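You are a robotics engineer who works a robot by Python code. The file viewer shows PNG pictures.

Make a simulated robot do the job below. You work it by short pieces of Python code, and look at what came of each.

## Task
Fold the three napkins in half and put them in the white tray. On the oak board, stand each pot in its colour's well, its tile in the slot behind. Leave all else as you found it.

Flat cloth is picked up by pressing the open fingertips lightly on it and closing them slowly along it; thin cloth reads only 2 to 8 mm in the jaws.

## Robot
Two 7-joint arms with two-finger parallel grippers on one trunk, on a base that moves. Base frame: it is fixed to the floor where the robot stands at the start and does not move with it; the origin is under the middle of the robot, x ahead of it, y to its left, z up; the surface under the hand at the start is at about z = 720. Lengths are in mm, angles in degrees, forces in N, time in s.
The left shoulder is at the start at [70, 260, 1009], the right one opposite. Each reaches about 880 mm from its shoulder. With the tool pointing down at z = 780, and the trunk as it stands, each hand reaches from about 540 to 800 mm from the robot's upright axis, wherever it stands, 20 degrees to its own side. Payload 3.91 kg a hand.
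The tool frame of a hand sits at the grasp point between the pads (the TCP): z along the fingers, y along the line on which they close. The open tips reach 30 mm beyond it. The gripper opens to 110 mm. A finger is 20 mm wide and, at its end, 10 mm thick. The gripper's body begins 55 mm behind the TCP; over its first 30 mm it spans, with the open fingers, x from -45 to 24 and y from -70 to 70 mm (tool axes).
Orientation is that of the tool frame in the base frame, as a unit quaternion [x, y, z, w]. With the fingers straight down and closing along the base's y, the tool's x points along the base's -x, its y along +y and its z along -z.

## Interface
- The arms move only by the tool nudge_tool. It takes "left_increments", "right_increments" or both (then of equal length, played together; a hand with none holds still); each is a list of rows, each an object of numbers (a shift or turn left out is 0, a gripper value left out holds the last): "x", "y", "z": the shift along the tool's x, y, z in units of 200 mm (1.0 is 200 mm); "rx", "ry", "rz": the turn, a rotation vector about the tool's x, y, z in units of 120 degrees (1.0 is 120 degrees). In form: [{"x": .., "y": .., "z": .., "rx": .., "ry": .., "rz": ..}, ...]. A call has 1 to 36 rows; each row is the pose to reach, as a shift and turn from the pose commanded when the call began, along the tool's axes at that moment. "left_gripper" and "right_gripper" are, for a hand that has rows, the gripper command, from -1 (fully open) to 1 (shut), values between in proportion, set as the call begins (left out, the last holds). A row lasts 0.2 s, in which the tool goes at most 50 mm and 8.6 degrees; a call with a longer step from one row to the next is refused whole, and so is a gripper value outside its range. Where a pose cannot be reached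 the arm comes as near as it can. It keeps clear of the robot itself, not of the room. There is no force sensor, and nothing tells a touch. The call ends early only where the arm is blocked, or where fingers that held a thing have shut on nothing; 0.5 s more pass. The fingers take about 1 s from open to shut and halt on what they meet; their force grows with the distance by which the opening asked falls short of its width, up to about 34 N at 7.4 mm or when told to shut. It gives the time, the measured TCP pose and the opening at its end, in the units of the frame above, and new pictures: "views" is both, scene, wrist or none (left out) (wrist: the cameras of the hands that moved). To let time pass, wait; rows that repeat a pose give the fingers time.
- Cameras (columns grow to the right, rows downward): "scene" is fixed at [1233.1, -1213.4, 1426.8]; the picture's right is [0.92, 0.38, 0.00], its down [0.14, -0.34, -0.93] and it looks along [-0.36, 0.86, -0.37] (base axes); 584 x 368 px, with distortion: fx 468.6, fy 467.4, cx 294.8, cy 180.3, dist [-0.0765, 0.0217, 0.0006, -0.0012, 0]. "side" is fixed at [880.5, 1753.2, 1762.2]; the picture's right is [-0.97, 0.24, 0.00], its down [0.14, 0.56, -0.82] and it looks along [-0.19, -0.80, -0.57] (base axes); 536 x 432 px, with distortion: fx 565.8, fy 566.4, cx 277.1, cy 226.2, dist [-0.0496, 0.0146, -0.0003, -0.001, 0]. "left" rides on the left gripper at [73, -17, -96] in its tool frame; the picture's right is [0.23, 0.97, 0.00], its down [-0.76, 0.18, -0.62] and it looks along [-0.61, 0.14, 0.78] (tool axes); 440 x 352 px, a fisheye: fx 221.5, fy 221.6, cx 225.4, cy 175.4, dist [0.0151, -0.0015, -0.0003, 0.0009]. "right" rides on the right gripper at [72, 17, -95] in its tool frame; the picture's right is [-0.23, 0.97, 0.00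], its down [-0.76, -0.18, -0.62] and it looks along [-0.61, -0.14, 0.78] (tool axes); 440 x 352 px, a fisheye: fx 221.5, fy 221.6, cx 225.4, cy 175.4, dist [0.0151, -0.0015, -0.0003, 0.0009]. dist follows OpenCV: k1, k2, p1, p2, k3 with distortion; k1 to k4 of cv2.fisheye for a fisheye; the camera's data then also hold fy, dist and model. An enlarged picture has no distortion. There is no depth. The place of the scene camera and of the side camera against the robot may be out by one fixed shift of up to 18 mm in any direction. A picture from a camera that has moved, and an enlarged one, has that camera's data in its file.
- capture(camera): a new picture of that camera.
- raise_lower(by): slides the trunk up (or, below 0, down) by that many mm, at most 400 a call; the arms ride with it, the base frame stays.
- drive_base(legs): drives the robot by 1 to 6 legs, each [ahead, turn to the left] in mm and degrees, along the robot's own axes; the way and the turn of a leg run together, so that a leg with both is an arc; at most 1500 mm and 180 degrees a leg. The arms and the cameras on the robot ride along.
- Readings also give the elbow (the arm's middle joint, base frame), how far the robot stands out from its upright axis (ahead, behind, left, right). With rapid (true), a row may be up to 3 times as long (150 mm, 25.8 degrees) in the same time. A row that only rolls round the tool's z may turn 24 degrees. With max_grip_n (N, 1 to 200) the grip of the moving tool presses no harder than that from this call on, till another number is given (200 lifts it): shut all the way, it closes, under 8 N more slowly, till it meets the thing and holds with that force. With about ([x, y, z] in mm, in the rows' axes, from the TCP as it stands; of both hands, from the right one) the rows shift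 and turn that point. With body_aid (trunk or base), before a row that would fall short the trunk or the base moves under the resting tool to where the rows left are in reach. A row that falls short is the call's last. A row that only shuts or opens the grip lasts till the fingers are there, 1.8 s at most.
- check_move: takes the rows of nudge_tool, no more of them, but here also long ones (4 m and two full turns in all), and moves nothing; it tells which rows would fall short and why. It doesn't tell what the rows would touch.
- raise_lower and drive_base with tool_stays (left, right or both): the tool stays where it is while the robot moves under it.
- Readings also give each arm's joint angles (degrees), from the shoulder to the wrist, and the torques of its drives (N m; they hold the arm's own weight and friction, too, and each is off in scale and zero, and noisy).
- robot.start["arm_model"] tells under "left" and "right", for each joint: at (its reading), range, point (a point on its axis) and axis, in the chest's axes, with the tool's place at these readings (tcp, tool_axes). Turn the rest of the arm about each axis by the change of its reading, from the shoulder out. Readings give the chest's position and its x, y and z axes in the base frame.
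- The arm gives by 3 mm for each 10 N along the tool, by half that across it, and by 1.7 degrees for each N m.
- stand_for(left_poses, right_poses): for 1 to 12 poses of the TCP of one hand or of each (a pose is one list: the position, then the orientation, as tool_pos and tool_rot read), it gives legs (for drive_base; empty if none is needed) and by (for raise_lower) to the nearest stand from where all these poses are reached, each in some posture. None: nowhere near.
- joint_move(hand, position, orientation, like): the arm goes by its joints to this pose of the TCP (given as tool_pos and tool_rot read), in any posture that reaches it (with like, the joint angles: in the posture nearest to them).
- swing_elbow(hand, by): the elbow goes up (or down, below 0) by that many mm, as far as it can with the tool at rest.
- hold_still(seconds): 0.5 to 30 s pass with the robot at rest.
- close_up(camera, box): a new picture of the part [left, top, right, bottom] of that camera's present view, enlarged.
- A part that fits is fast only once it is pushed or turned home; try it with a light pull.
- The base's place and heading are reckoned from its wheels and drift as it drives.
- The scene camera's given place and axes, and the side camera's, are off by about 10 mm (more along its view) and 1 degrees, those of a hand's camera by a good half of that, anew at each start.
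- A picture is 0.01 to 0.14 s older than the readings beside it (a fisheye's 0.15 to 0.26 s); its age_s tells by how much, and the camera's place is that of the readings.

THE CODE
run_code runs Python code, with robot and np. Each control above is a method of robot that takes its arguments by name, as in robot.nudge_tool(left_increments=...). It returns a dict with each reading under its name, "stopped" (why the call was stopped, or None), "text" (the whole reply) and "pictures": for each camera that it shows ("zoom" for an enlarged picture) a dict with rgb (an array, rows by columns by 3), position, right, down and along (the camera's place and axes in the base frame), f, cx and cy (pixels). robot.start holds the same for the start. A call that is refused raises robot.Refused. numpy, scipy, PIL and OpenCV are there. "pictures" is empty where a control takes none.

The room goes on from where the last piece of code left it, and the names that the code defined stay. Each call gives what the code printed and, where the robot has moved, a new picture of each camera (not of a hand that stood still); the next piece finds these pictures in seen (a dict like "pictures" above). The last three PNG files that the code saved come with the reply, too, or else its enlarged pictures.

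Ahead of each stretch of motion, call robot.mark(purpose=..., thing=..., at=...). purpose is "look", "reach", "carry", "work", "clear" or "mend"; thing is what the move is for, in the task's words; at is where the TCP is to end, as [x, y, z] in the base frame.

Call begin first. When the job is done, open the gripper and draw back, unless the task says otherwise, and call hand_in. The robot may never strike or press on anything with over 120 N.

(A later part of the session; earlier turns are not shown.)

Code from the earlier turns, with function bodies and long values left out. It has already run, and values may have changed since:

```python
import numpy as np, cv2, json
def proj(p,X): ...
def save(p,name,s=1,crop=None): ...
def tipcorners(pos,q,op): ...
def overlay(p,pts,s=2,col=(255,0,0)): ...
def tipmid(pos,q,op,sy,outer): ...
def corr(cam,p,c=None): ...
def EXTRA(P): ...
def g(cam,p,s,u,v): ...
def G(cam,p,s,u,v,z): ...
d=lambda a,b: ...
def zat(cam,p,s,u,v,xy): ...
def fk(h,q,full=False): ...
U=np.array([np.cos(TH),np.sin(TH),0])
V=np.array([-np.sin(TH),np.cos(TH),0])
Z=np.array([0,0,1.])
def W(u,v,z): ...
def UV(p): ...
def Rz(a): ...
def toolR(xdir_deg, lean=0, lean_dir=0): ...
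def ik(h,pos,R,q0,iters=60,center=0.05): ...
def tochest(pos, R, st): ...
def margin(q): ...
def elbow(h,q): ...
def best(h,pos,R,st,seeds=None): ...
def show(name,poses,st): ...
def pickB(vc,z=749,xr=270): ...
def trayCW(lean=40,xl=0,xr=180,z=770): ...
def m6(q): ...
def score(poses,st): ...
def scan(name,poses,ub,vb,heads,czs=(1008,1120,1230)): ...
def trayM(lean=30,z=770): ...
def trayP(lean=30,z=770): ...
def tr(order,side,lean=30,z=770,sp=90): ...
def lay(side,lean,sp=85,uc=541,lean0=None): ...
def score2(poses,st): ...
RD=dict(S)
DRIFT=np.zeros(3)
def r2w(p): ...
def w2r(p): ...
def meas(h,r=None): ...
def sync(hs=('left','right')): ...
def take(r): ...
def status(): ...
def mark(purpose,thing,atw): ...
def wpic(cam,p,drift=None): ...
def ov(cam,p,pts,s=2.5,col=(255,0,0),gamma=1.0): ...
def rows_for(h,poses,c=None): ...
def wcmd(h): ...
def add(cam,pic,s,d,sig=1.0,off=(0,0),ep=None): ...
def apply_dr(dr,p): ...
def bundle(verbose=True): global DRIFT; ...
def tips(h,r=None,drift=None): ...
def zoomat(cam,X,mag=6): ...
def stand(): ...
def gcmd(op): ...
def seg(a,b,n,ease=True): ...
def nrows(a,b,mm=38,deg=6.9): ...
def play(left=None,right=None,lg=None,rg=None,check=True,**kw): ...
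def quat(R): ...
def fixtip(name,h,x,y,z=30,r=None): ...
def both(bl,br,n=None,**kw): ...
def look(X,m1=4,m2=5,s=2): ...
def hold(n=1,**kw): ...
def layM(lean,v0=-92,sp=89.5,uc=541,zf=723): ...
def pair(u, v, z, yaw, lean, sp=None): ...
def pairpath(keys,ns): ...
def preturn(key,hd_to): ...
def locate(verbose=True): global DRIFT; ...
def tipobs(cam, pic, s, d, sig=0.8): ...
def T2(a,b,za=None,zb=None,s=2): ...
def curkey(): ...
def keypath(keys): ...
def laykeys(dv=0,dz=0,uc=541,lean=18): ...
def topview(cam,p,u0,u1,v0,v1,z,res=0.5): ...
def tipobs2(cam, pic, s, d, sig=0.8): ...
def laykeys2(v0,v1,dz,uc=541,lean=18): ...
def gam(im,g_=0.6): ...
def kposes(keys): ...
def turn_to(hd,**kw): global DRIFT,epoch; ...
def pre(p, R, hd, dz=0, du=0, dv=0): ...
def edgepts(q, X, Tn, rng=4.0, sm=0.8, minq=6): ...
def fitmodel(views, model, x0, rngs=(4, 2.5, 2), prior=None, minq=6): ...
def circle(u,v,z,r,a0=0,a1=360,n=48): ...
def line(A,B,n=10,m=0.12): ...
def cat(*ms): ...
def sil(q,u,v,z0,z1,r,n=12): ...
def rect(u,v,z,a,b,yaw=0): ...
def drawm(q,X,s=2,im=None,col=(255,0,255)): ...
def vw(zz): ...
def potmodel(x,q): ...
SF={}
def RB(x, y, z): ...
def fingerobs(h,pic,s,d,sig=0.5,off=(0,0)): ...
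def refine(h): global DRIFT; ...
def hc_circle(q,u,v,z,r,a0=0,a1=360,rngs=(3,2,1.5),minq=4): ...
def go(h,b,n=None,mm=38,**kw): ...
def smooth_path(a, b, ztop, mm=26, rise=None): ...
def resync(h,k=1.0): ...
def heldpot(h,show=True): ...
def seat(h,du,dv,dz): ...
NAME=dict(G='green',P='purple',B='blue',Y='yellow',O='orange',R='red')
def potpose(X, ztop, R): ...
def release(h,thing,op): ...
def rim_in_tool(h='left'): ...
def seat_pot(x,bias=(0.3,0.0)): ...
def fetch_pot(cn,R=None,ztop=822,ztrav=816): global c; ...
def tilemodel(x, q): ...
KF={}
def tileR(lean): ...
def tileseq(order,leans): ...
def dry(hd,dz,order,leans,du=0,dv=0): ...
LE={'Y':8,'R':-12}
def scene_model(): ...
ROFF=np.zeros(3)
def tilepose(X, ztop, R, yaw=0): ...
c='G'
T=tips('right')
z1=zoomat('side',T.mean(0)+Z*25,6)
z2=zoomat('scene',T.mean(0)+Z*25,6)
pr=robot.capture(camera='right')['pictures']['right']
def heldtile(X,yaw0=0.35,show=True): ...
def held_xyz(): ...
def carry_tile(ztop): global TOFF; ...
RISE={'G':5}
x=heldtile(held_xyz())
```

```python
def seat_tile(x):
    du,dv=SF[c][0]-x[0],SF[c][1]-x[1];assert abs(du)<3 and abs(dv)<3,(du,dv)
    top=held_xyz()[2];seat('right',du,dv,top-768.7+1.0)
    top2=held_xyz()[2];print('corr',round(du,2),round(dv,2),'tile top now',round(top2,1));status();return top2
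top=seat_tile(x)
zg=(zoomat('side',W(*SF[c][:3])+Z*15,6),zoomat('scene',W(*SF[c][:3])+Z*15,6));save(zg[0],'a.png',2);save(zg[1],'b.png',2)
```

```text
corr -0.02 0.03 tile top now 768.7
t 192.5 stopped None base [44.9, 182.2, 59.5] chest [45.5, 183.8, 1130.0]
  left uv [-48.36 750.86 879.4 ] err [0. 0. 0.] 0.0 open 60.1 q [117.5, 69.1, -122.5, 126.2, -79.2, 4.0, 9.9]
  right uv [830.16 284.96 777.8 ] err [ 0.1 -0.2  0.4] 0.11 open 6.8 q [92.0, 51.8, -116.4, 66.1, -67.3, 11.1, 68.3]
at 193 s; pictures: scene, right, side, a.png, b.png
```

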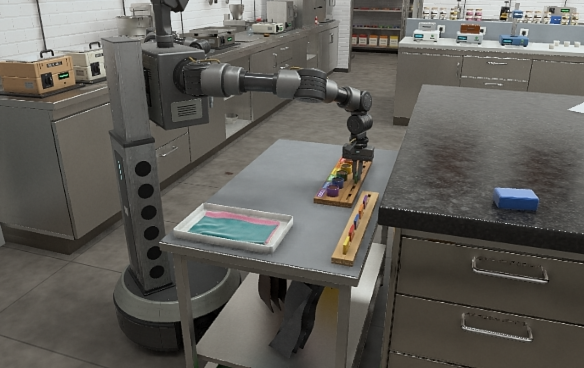

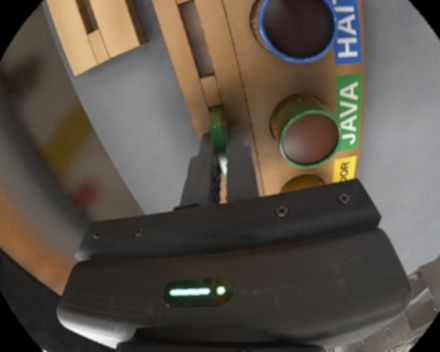

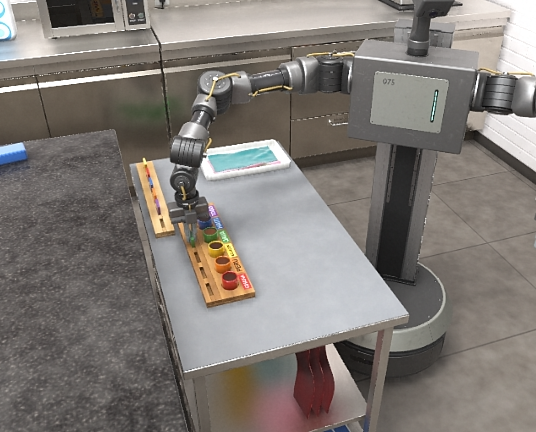

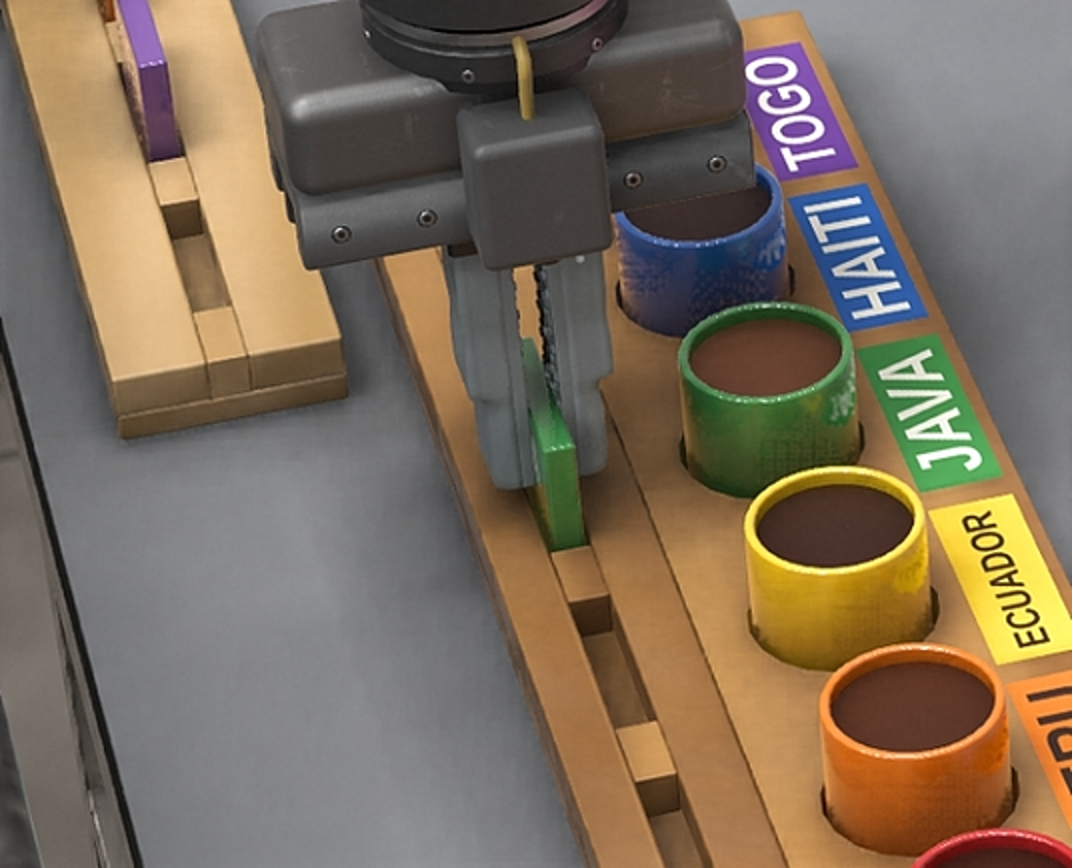

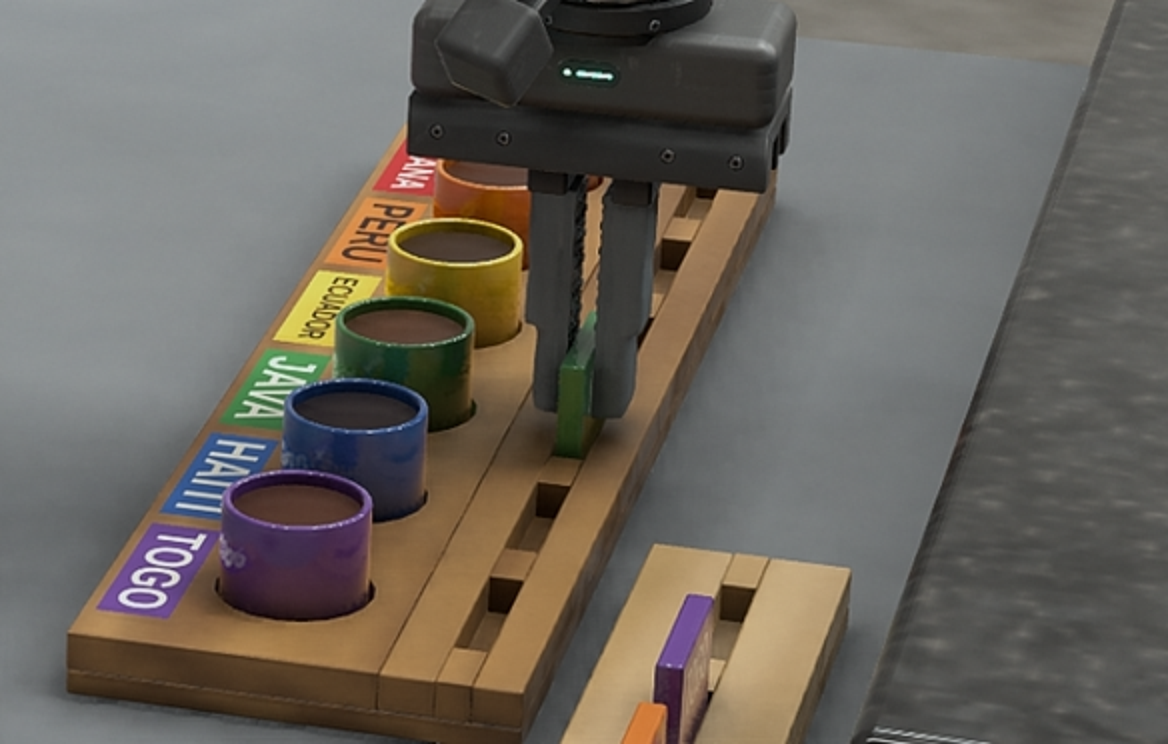

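```python
def reach_tile(cn):
    global c
    c=cn;g_=tilepose(KF[c],768.7,tileR(LE.get(c,0)));mark('reach',NAME[c]+' tile',g_[0])
    hov=(g_[0]+Z*30,g_[1])
    play(right=smooth_path(wcmd('right'),hov,820,mm=33,rise=28)+[(g_[0]+Z*15,g_[1]),(g_[0]+Z*4,g_[1]),g_])
release('right','green tile',23)
reach_tile('P');RISE['P']=5
carry_tile(812)
```

```text
t 197.1 stopped None base [44.9, 182.2, 59.5] chest [46.0, 183.7, 1130.9]
  left uv [-47.86 750.8  879.6 ] err [0.5 0.  0.2] 0.09 open 60.1 q [117.3, 69.1, -122.6, 126.2, -79.1, 3.9, 9.8]
  right uv [897.55  79.66 777.1 ] err [ 0.3 -0.1 -0.7] 0.3 open 6.8 q [93.2, 68.4, -122.5, 55.5, -65.8, 17.0, 42.5]
t 199.1 stopped None base [44.9, 182.2, 59.5] chest [46.2, 183.6, 1133.1]
  left uv [-47.77 750.69 879.6 ] err [ 0.6 -0.1  0.2] 0.09 open 60.1 q [117.0, 69.1, -122.7, 126.1, -78.8, 3.5, 9.8]
  right uv [831.32 137.45 793.  ] err [ 0.3 -0.7 -0.1] 0.33 open 6.8 q [97.6, 72.1, -118.3, 79.6, -69.8, 5.8, 60.0]
at 199 s; pictures: scene, right, side
```

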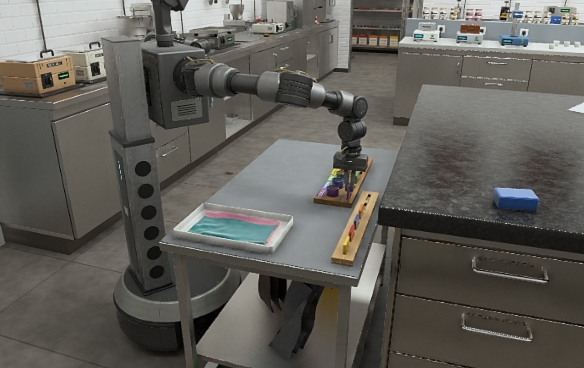

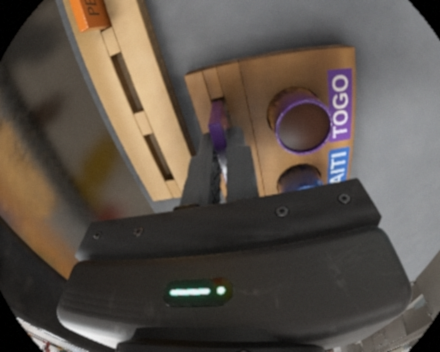

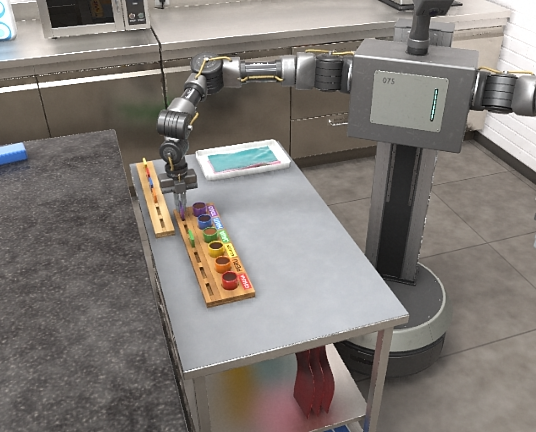

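```python
x=heldtile(held_xyz())
```

```text
told [831.33 137.82 784.6 ] fit [831.58 137.97 784.49   0.01   7.81] 0.29 slot [831.07 138.58 738.89  10.93  52.47   0.32]
at 199 s; pictures: a.png, b.png, c.png
```

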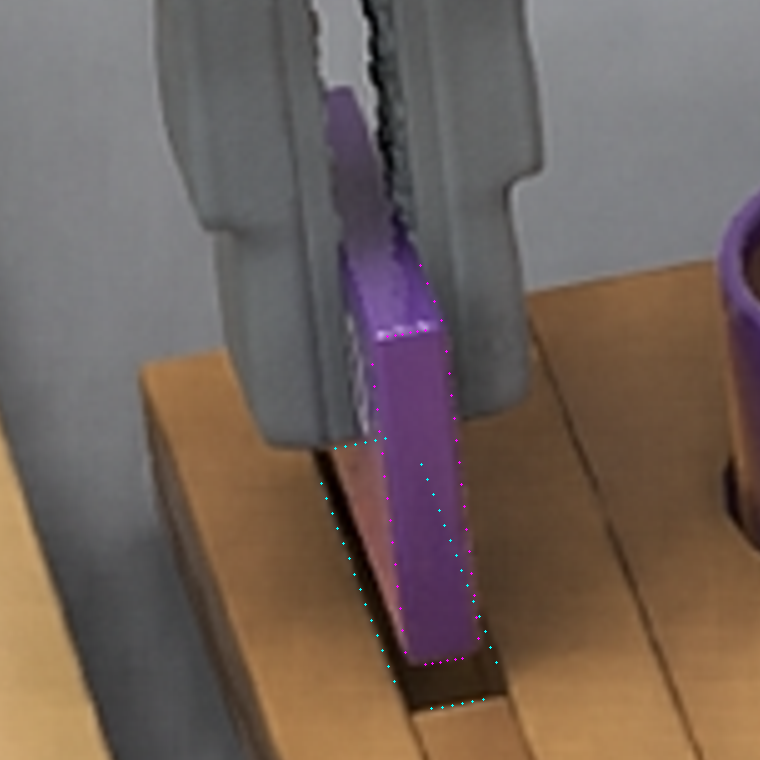

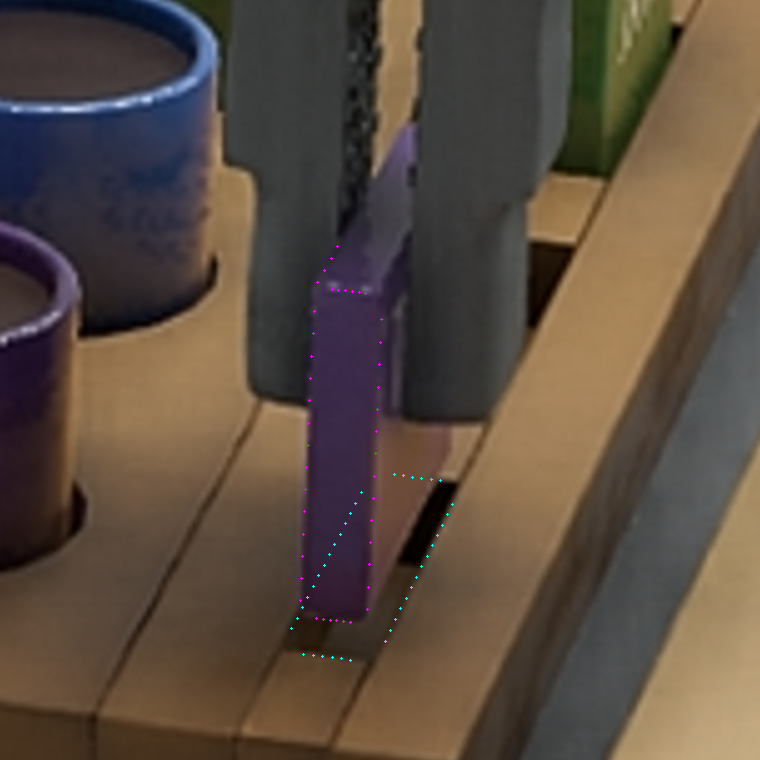

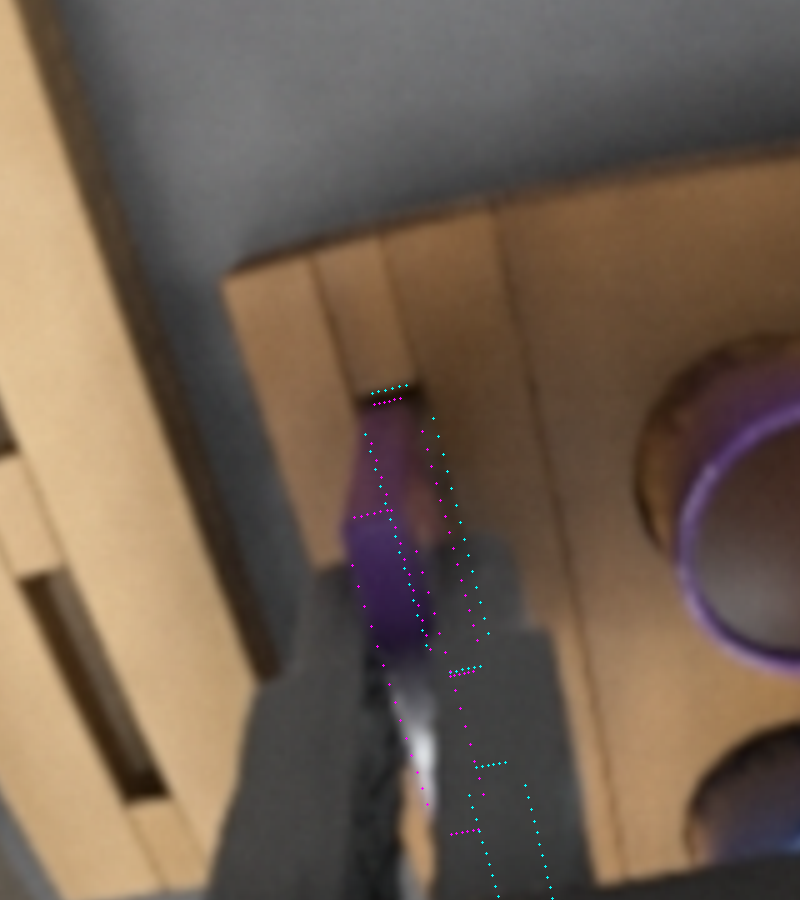

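```python
top=seat_tile(x);assert abs(top-768.7)<1.3
release('right','purple tile',23)
reach_tile('O');RISE.update(O=5,B=5,R=5,Y=5)
carry_tile(830)
```

```text
corr -0.52 0.61 tile top now 768.7
t 200.3 stopped None base [44.9, 182.2, 59.5] chest [45.4, 183.8, 1133.2]
  left uv [-48.46 750.87 879.4 ] err [-0.1  0.   0. ] 0.0 open 60.1 q [117.0, 69.1, -122.7, 126.1, -78.8, 3.5, 9.8]
  right uv [830.79 138.92 777.1 ] err [0.2 0.2 0.9] 0.23 open 6.8 q [94.8, 71.4, -118.4, 78.6, -67.1, 5.9, 60.0]
t 204.4 stopped None base [44.9, 182.2, 59.5] chest [46.1, 183.7, 1133.1]
  left uv [-47.87 750.7  879.6 ] err [ 0.5 -0.1  0.2] 0.09 open 60.1 q [117.0, 69.1, -122.7, 126.1, -78.8, 3.6, 9.8]
  right uv [897.09   6.08 777.6 ] err [-0.1 -0.1 -0.4] 0.18 open 6.8 q [90.5, 75.0, -118.6, 52.5, -67.2, 16.8, 33.3]
t 208.9 stopped None base [44.9, 182.2, 59.5] chest [45.9, 183.9, 1128.9]
  left uv [-47.95 750.91 879.5 ] err [0.4 0.1 0.1] 0.0 open 60.1 q [117.6, 69.2, -122.4, 126.3, -79.3, 4.2, 9.9]
  right uv [828.92 434.29 793.6 ] err [-0.4  0.1 -0. ] 0.22 open 6.8 q [88.2, 20.3, -132.0, 24.1, -67.9, 37.3, 64.0]
at 209 s; pictures: scene, right, side
```

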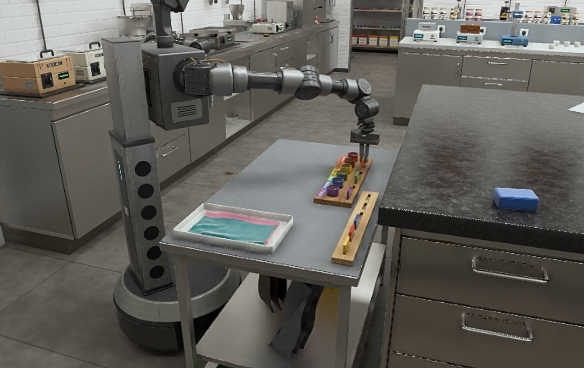

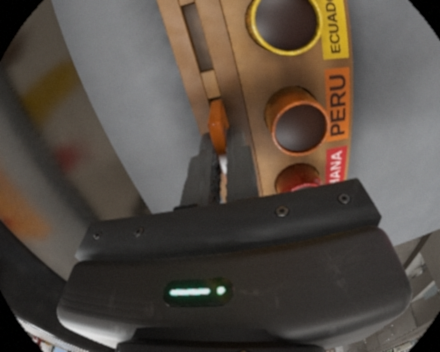

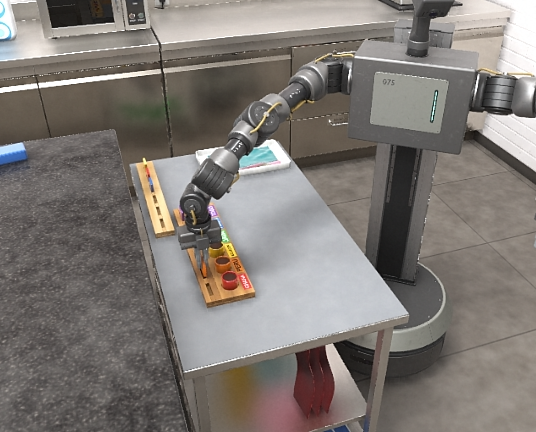

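```python
x=heldtile(held_xyz())
```

```text
told [828.91 434.57 784.7 ] fit [828.81 433.7  784.34   0.36   7.85] 0.25 slot [829.31 434.4  739.    10.96  52.57   0.33]
at 209 s; pictures: a.png, b.png, c.png
```

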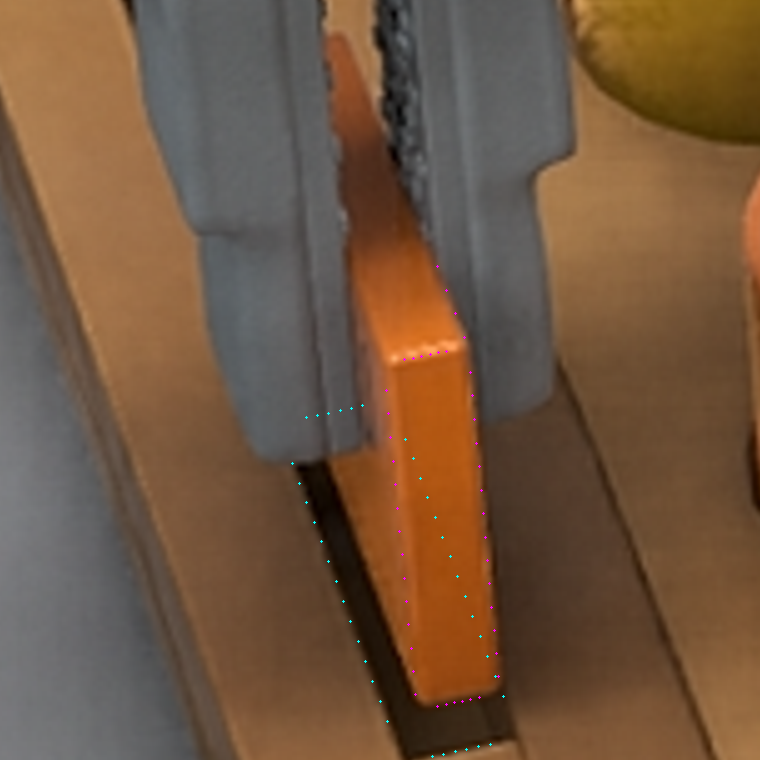

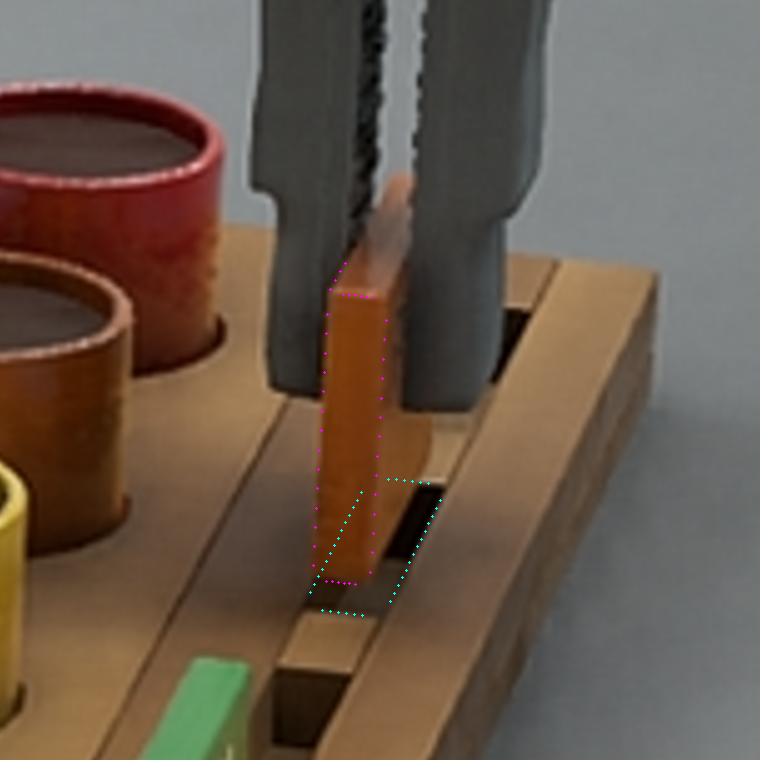

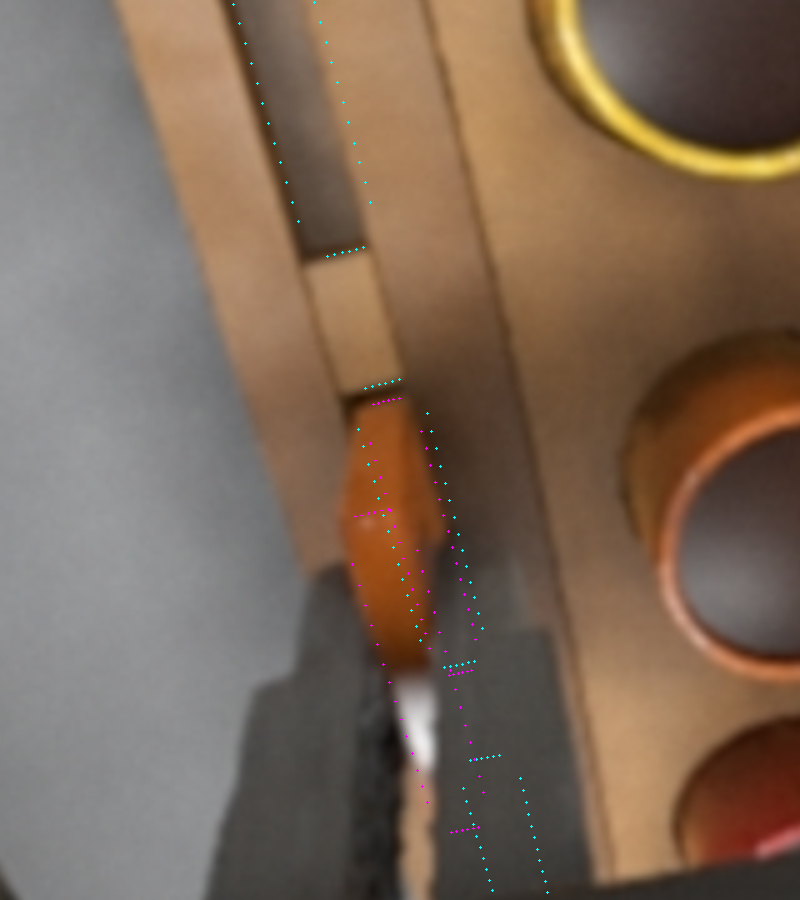

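```python
top=seat_tile(x);assert abs(top-768.7)<1.3
release('right','orange tile',23)
reach_tile('B')
carry_tile(830)
```

```text
corr 0.51 0.7 tile top now 768.8
t 209.9 stopped None base [44.9, 182.2, 59.5] chest [45.9, 183.8, 1128.9]
  left uv [-47.96 750.81 879.6 ] err [0.4 0.  0.2] 0.09 open 60.1 q [117.6, 69.2, -122.4, 126.3, -79.3, 4.2, 9.9]
  right uv [829.13 434.37 777.7 ] err [-0.6 -0.5  1.1] 0.22 open 6.8 q [86.3, 19.3, -134.4, 22.4, -65.1, 39.6, 65.6]
t 217.4 stopped None base [44.9, 182.2, 59.5] chest [46.1, 183.6, 1130.4]
  left uv [-47.88 750.6  879.7 ] err [ 0.5 -0.2  0.3] 0.0 open 60.1 q [117.4, 69.1, -122.5, 126.2, -79.1, 3.9, 9.9]
  right uv [897.15 -67.36 778.3 ] err [ 0.1  0.  -0.1] 0.2 open 6.8 q [89.1, 78.9, -119.4, 45.4, -67.6, 20.5, 22.7]
t 221.2 stopped None base [44.9, 182.2, 59.5] chest [46.1, 183.7, 1129.1]
  left uv [-47.86 750.8  879.6 ] err [0.5 0.  0.2] 0.0 open 60.1 q [117.6, 69.2, -122.5, 126.3, -79.3, 4.1, 9.9]
  right uv [831.25 212.5  795.4 ] err [ 0.7 -0.1  1.1] 0.23 open 6.8 q [96.0, 62.5, -116.6, 75.0, -70.3, 8.1, 65.3]
at 221 s; pictures: scene, right, side
```

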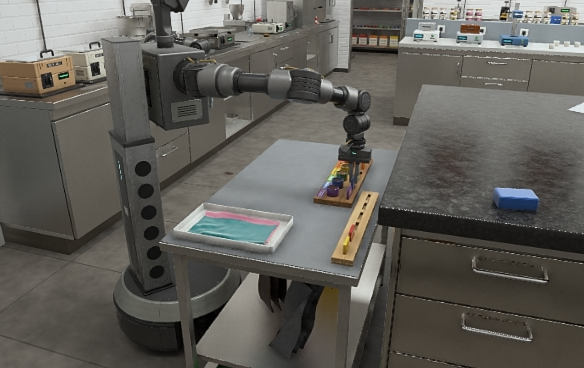

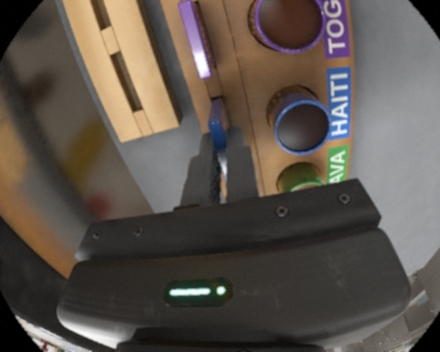

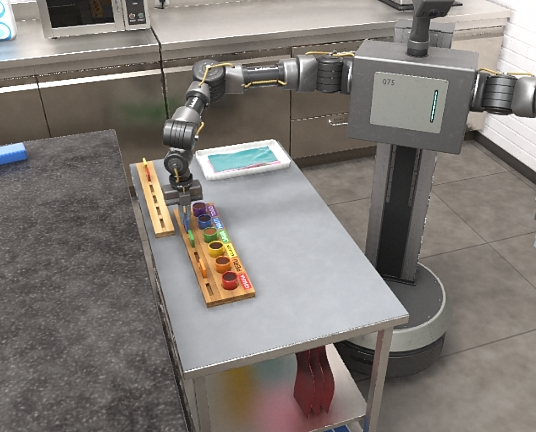

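```python
x=heldtile(held_xyz())
```

```text
told [831.24 212.39 785.8 ] fit [831.1  211.9  785.6    0.03   7.65] 0.2 slot [830.57 212.62 738.89  10.93  52.37   0.35]
at 221 s; pictures: a.png, b.png, c.png
```

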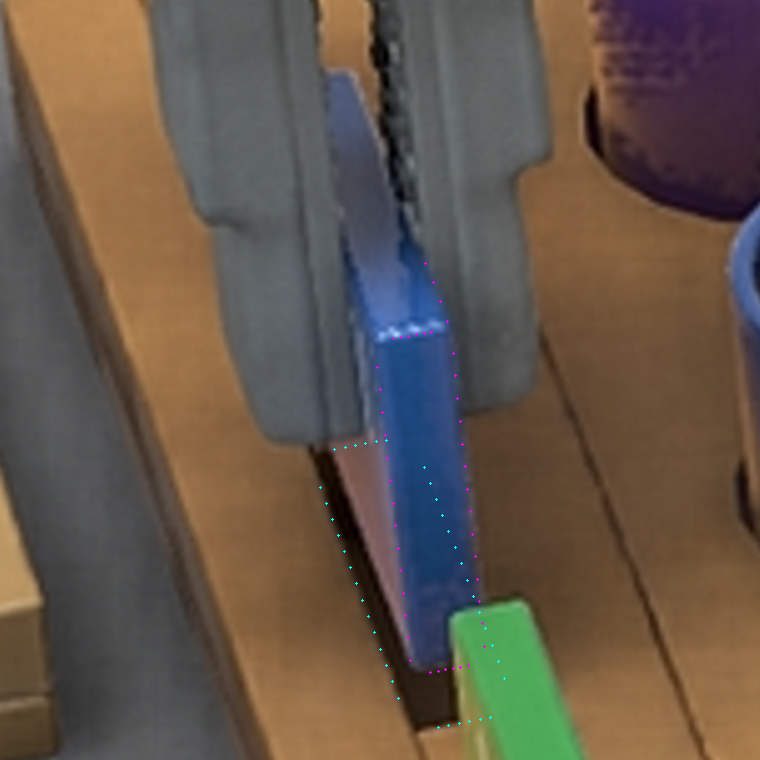

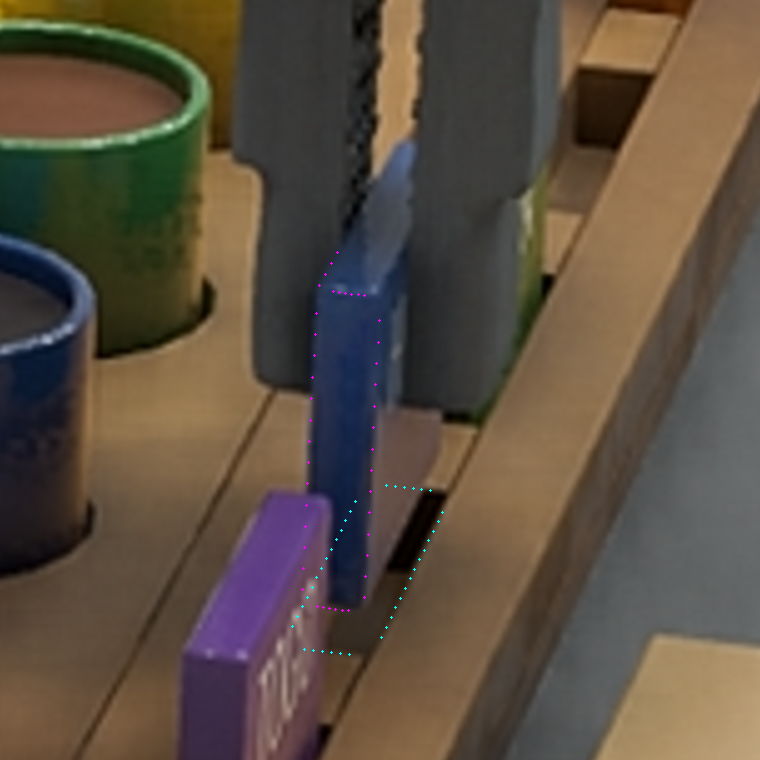

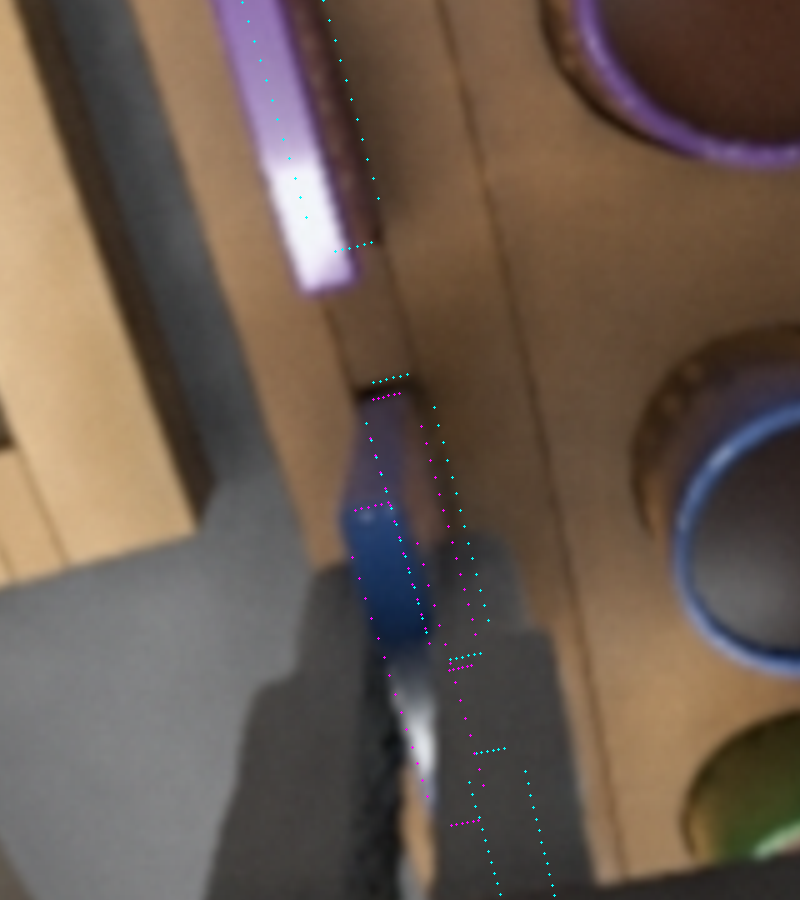

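```python
top=seat_tile(x);assert abs(top-768.7)<1.3
release('right','blue tile',23)
st=stand();sh=W(st[0],st[1],0)+Rz(5.4+st[2])@np.array([70,-260,st[3]]);print(np.round(st,1),UV(sh))
a=wcmd('right')
for cc,les in(('R',(-10,-12,-14,-16,-18)),('Y',(4,8,12))):
  for le in les:
    seq=[(a[0]+Z*42,a[1])]+tileseq(cc,{cc:le})
    ds=[round(np.linalg.norm(p-190*R[:,2]-sh)) for p,R in seq[1:]]
    print(cc,le,ds,robot.check_move(right_increments=rows_for('right',seq))['text'][:120])
```

```text
corr -0.52 0.72 tile top now 768.8
t 222.3 stopped None base [44.9, 182.2, 59.5] chest [45.9, 183.8, 1129.2]
  left uv [-47.86 750.8  879.6 ] err [0.5 0.  0.2] 0.09 open 60.1 q [117.6, 69.1, -122.5, 126.3, -79.3, 4.1, 9.9]
  right uv [830.28 213.62 778.4 ] err [0.2 0.2 2.2] 0.31 open 6.8 q [93.5, 61.9, -116.4, 74.1, -68.1, 7.9, 65.4]
[  67.6  179.5   52.3 1129. ] [ 316.15   75.9  1129.  ]
R -10 [645, 655, 645, 658, 668, 659] every row is in reach
R -12 [648, 658, 648, 654, 664, 655] every row is in reach
R -14 [651, 661, 651, 650, 660, 651] every row is in reach
R -16 [654, 665, 654, 646, 657, 647] every row is in reach
R -18 [658, 668, 658, 643, 654, 644] every row is in reach
Y 4 [653, 663, 653, 605, 616, 606] every row is in reach
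Y 8 [648, 658, 648, 613, 623, 614] every row is in reach
Y 12 [642, 653, 642, 621, 632, 622] every row is in reach
at 223 s; pictures: scene, right, side
```

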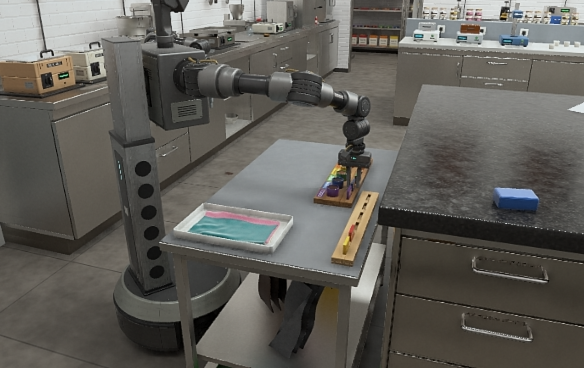

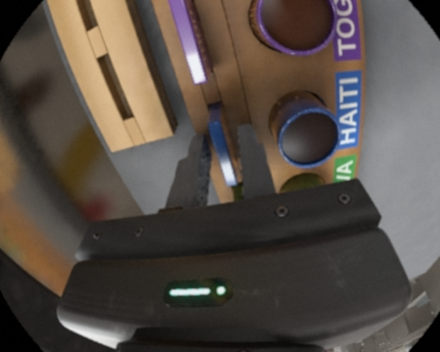

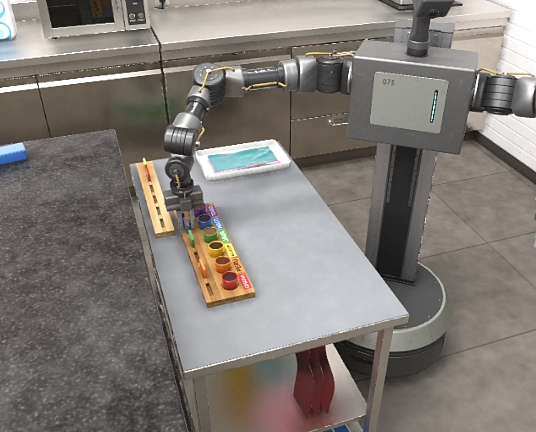

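```python
LE={'Y':12,'R':-14}
reach_tile('R')
carry_tile(830)
```

```text
t 227.9 stopped None base [44.8, 182.2, 59.5] chest [46.0, 183.7, 1128.6]
  left uv [-47.87 750.7  879.6 ] err [ 0.5 -0.1  0.2] 0.09 open 60.1 q [117.7, 69.1, -122.4, 126.3, -79.4, 4.2, 9.9]
  right uv [ 896.91 -146.61  777.7 ] err [ 0.1 -0.3 -0.1] 0.08 open 6.8 q [74.9, 78.7, -129.4, 25.0, -50.0, 58.8, 19.3]
t 234.1 stopped None base [44.8, 182.2, 59.5] chest [46.0, 183.8, 1129.3]
  left uv [-47.85 750.9  879.5 ] err [0.5 0.1 0.1] 0.0 open 60.1 q [117.6, 69.1, -122.5, 126.3, -79.3, 4.1, 9.9]
  right uv [828.88 502.89 794.7 ] err [ 0.1 -0.3  1. ] 0.43 open 6.8 q [85.7, 18.8, -123.5, 18.5, -58.1, 37.9, 66.7]
at 234 s; pictures: scene, right, side
```

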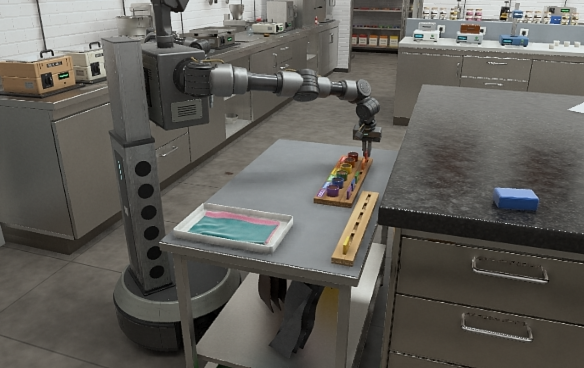

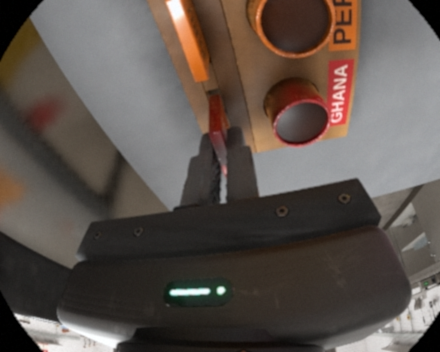

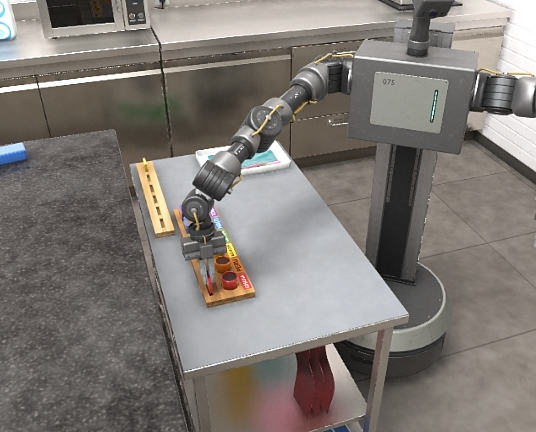

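```python
x=heldtile(held_xyz())
```

```text
told [828.88 507.87 785.71] fit [828.6  507.31 785.48   0.12   7.83] 0.25 slot [828.78 508.14 738.81  11.03  52.56   0.41]
at 234 s; pictures: a.png, b.png, c.png
```

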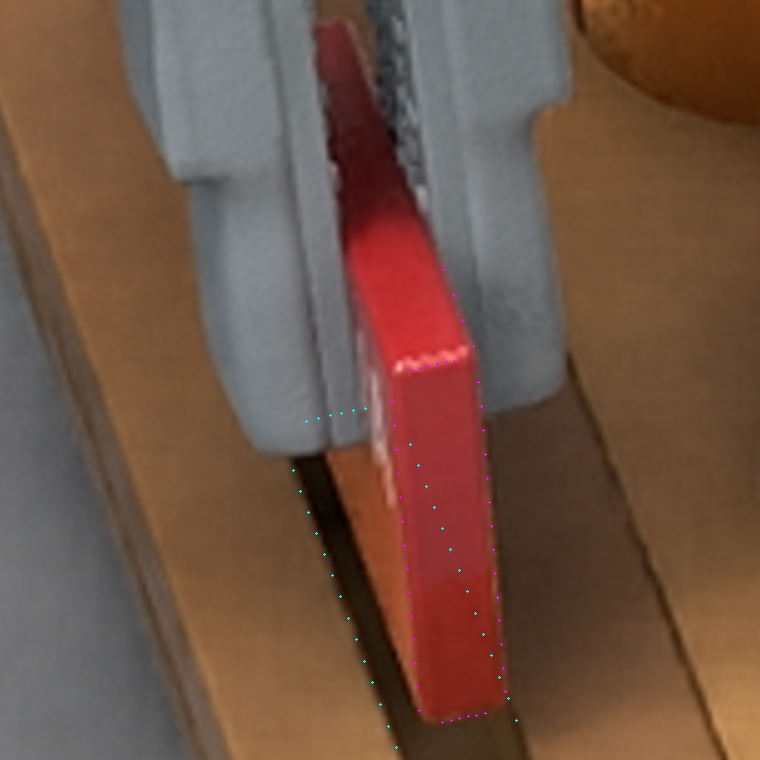

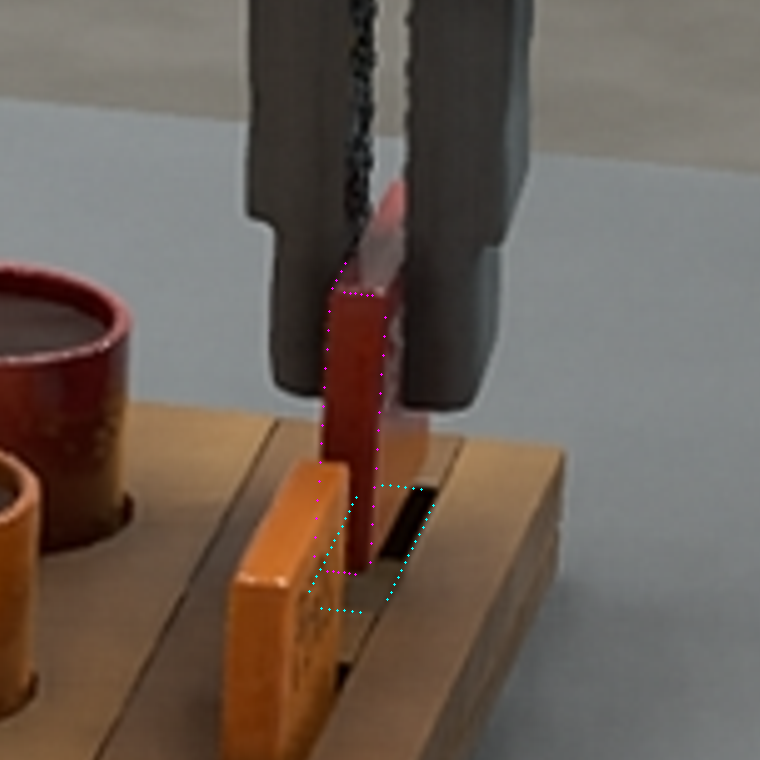

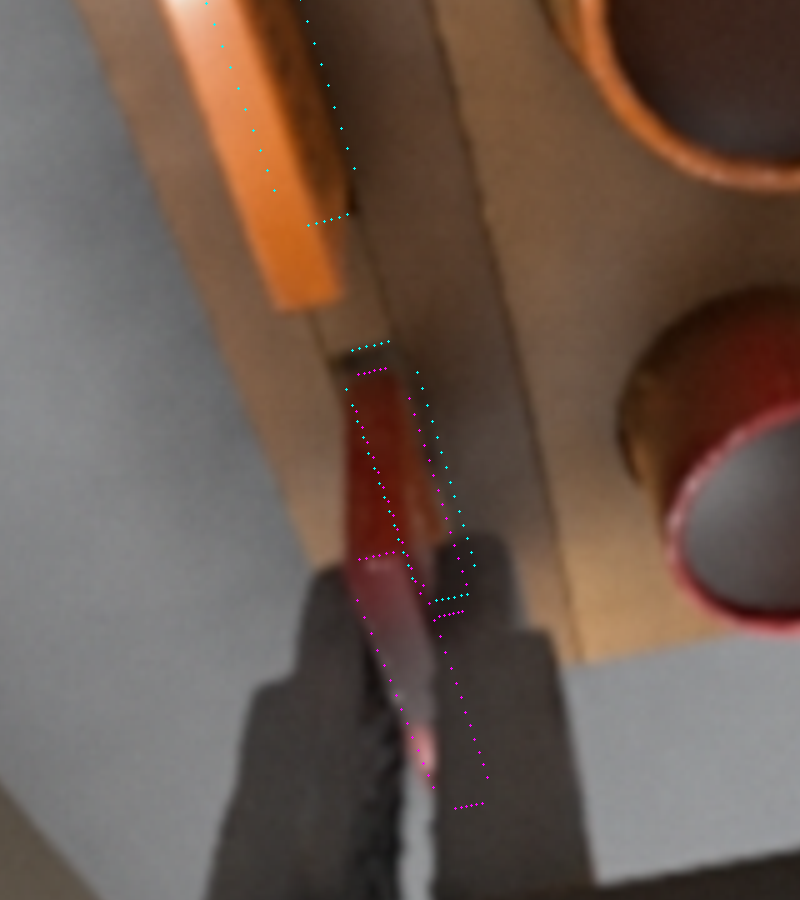

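```python
top=seat_tile(x);assert abs(top-768.7)<1.3
release('right','red tile',23)
reach_tile('Y')
carry_tile(830)
```

```text
corr 0.18 0.84 tile top now 769.0
t 235.2 stopped None base [44.8, 182.2, 59.5] chest [45.8, 183.9, 1129.3]
  left uv [-48.05 750.92 879.5 ] err [0.3 0.1 0.1] 0.0 open 60.1 q [117.6, 69.1, -122.5, 126.3, -79.3, 4.1, 9.9]
  right uv [829.29 503.75 778.  ] err [ 0.3 -0.2  2.3] 0.2 open 6.8 q [84.0, 17.9, -127.9, 17.5, -53.3, 41.3, 70.1]
t 243.1 stopped None base [44.8, 182.2, 59.5] chest [46.0, 183.7, 1130.4]
  left uv [-47.86 750.8  879.6 ] err [0.5 0.  0.2] 0.09 open 60.1 q [117.4, 69.1, -122.5, 126.2, -79.1, 3.9, 9.9]
  right uv [ 896.75 -211.16  777.8 ] err [0.2 0.  0.3] 0.15 open 6.8 q [73.4, 74.8, -129.7, 20.7, -60.7, 36.7, 12.5]
t 248.6 stopped None base [44.8, 182.2, 59.5] chest [45.9, 183.8, 1128.6]
  left uv [-47.95 750.91 879.5 ] err [0.4 0.1 0.1] 0.09 open 60.1 q [117.7, 69.1, -122.4, 126.3, -79.4, 4.2, 9.9]
  right uv [830.07 363.94 794.1 ] err [ 0.5 -0.6  0.3] 0.13 open 6.8 q [90.4, 24.8, -133.1, 33.2, -75.9, 29.9, 61.9]
at 249 s; pictures: scene, right, side
```

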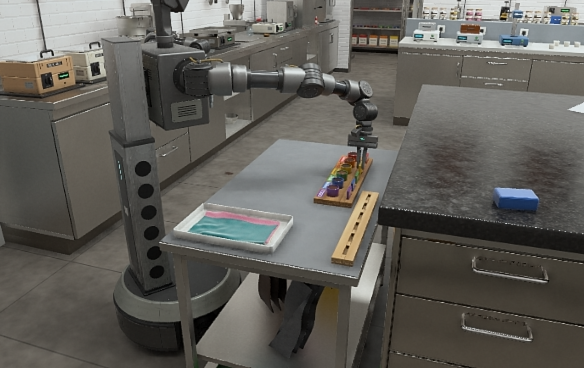

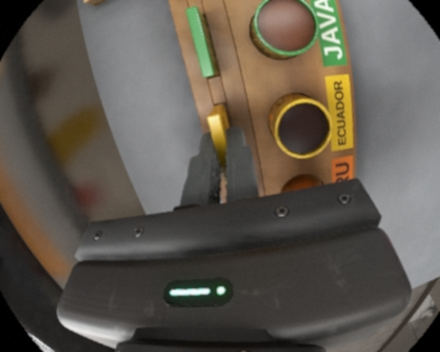

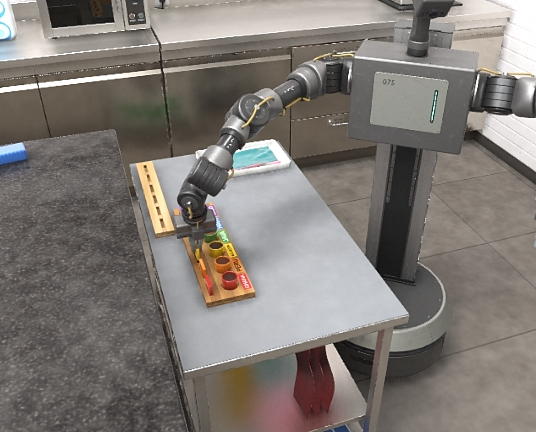

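```python
x=heldtile(held_xyz())
```

```text
told [830.12 359.73 785.01] fit [830.15 358.39 784.91   0.3    7.7 ] 0.33 slot [829.73 360.36 738.87  10.9   52.55   0.35]
at 249 s; pictures: a.png, b.png, c.png
```

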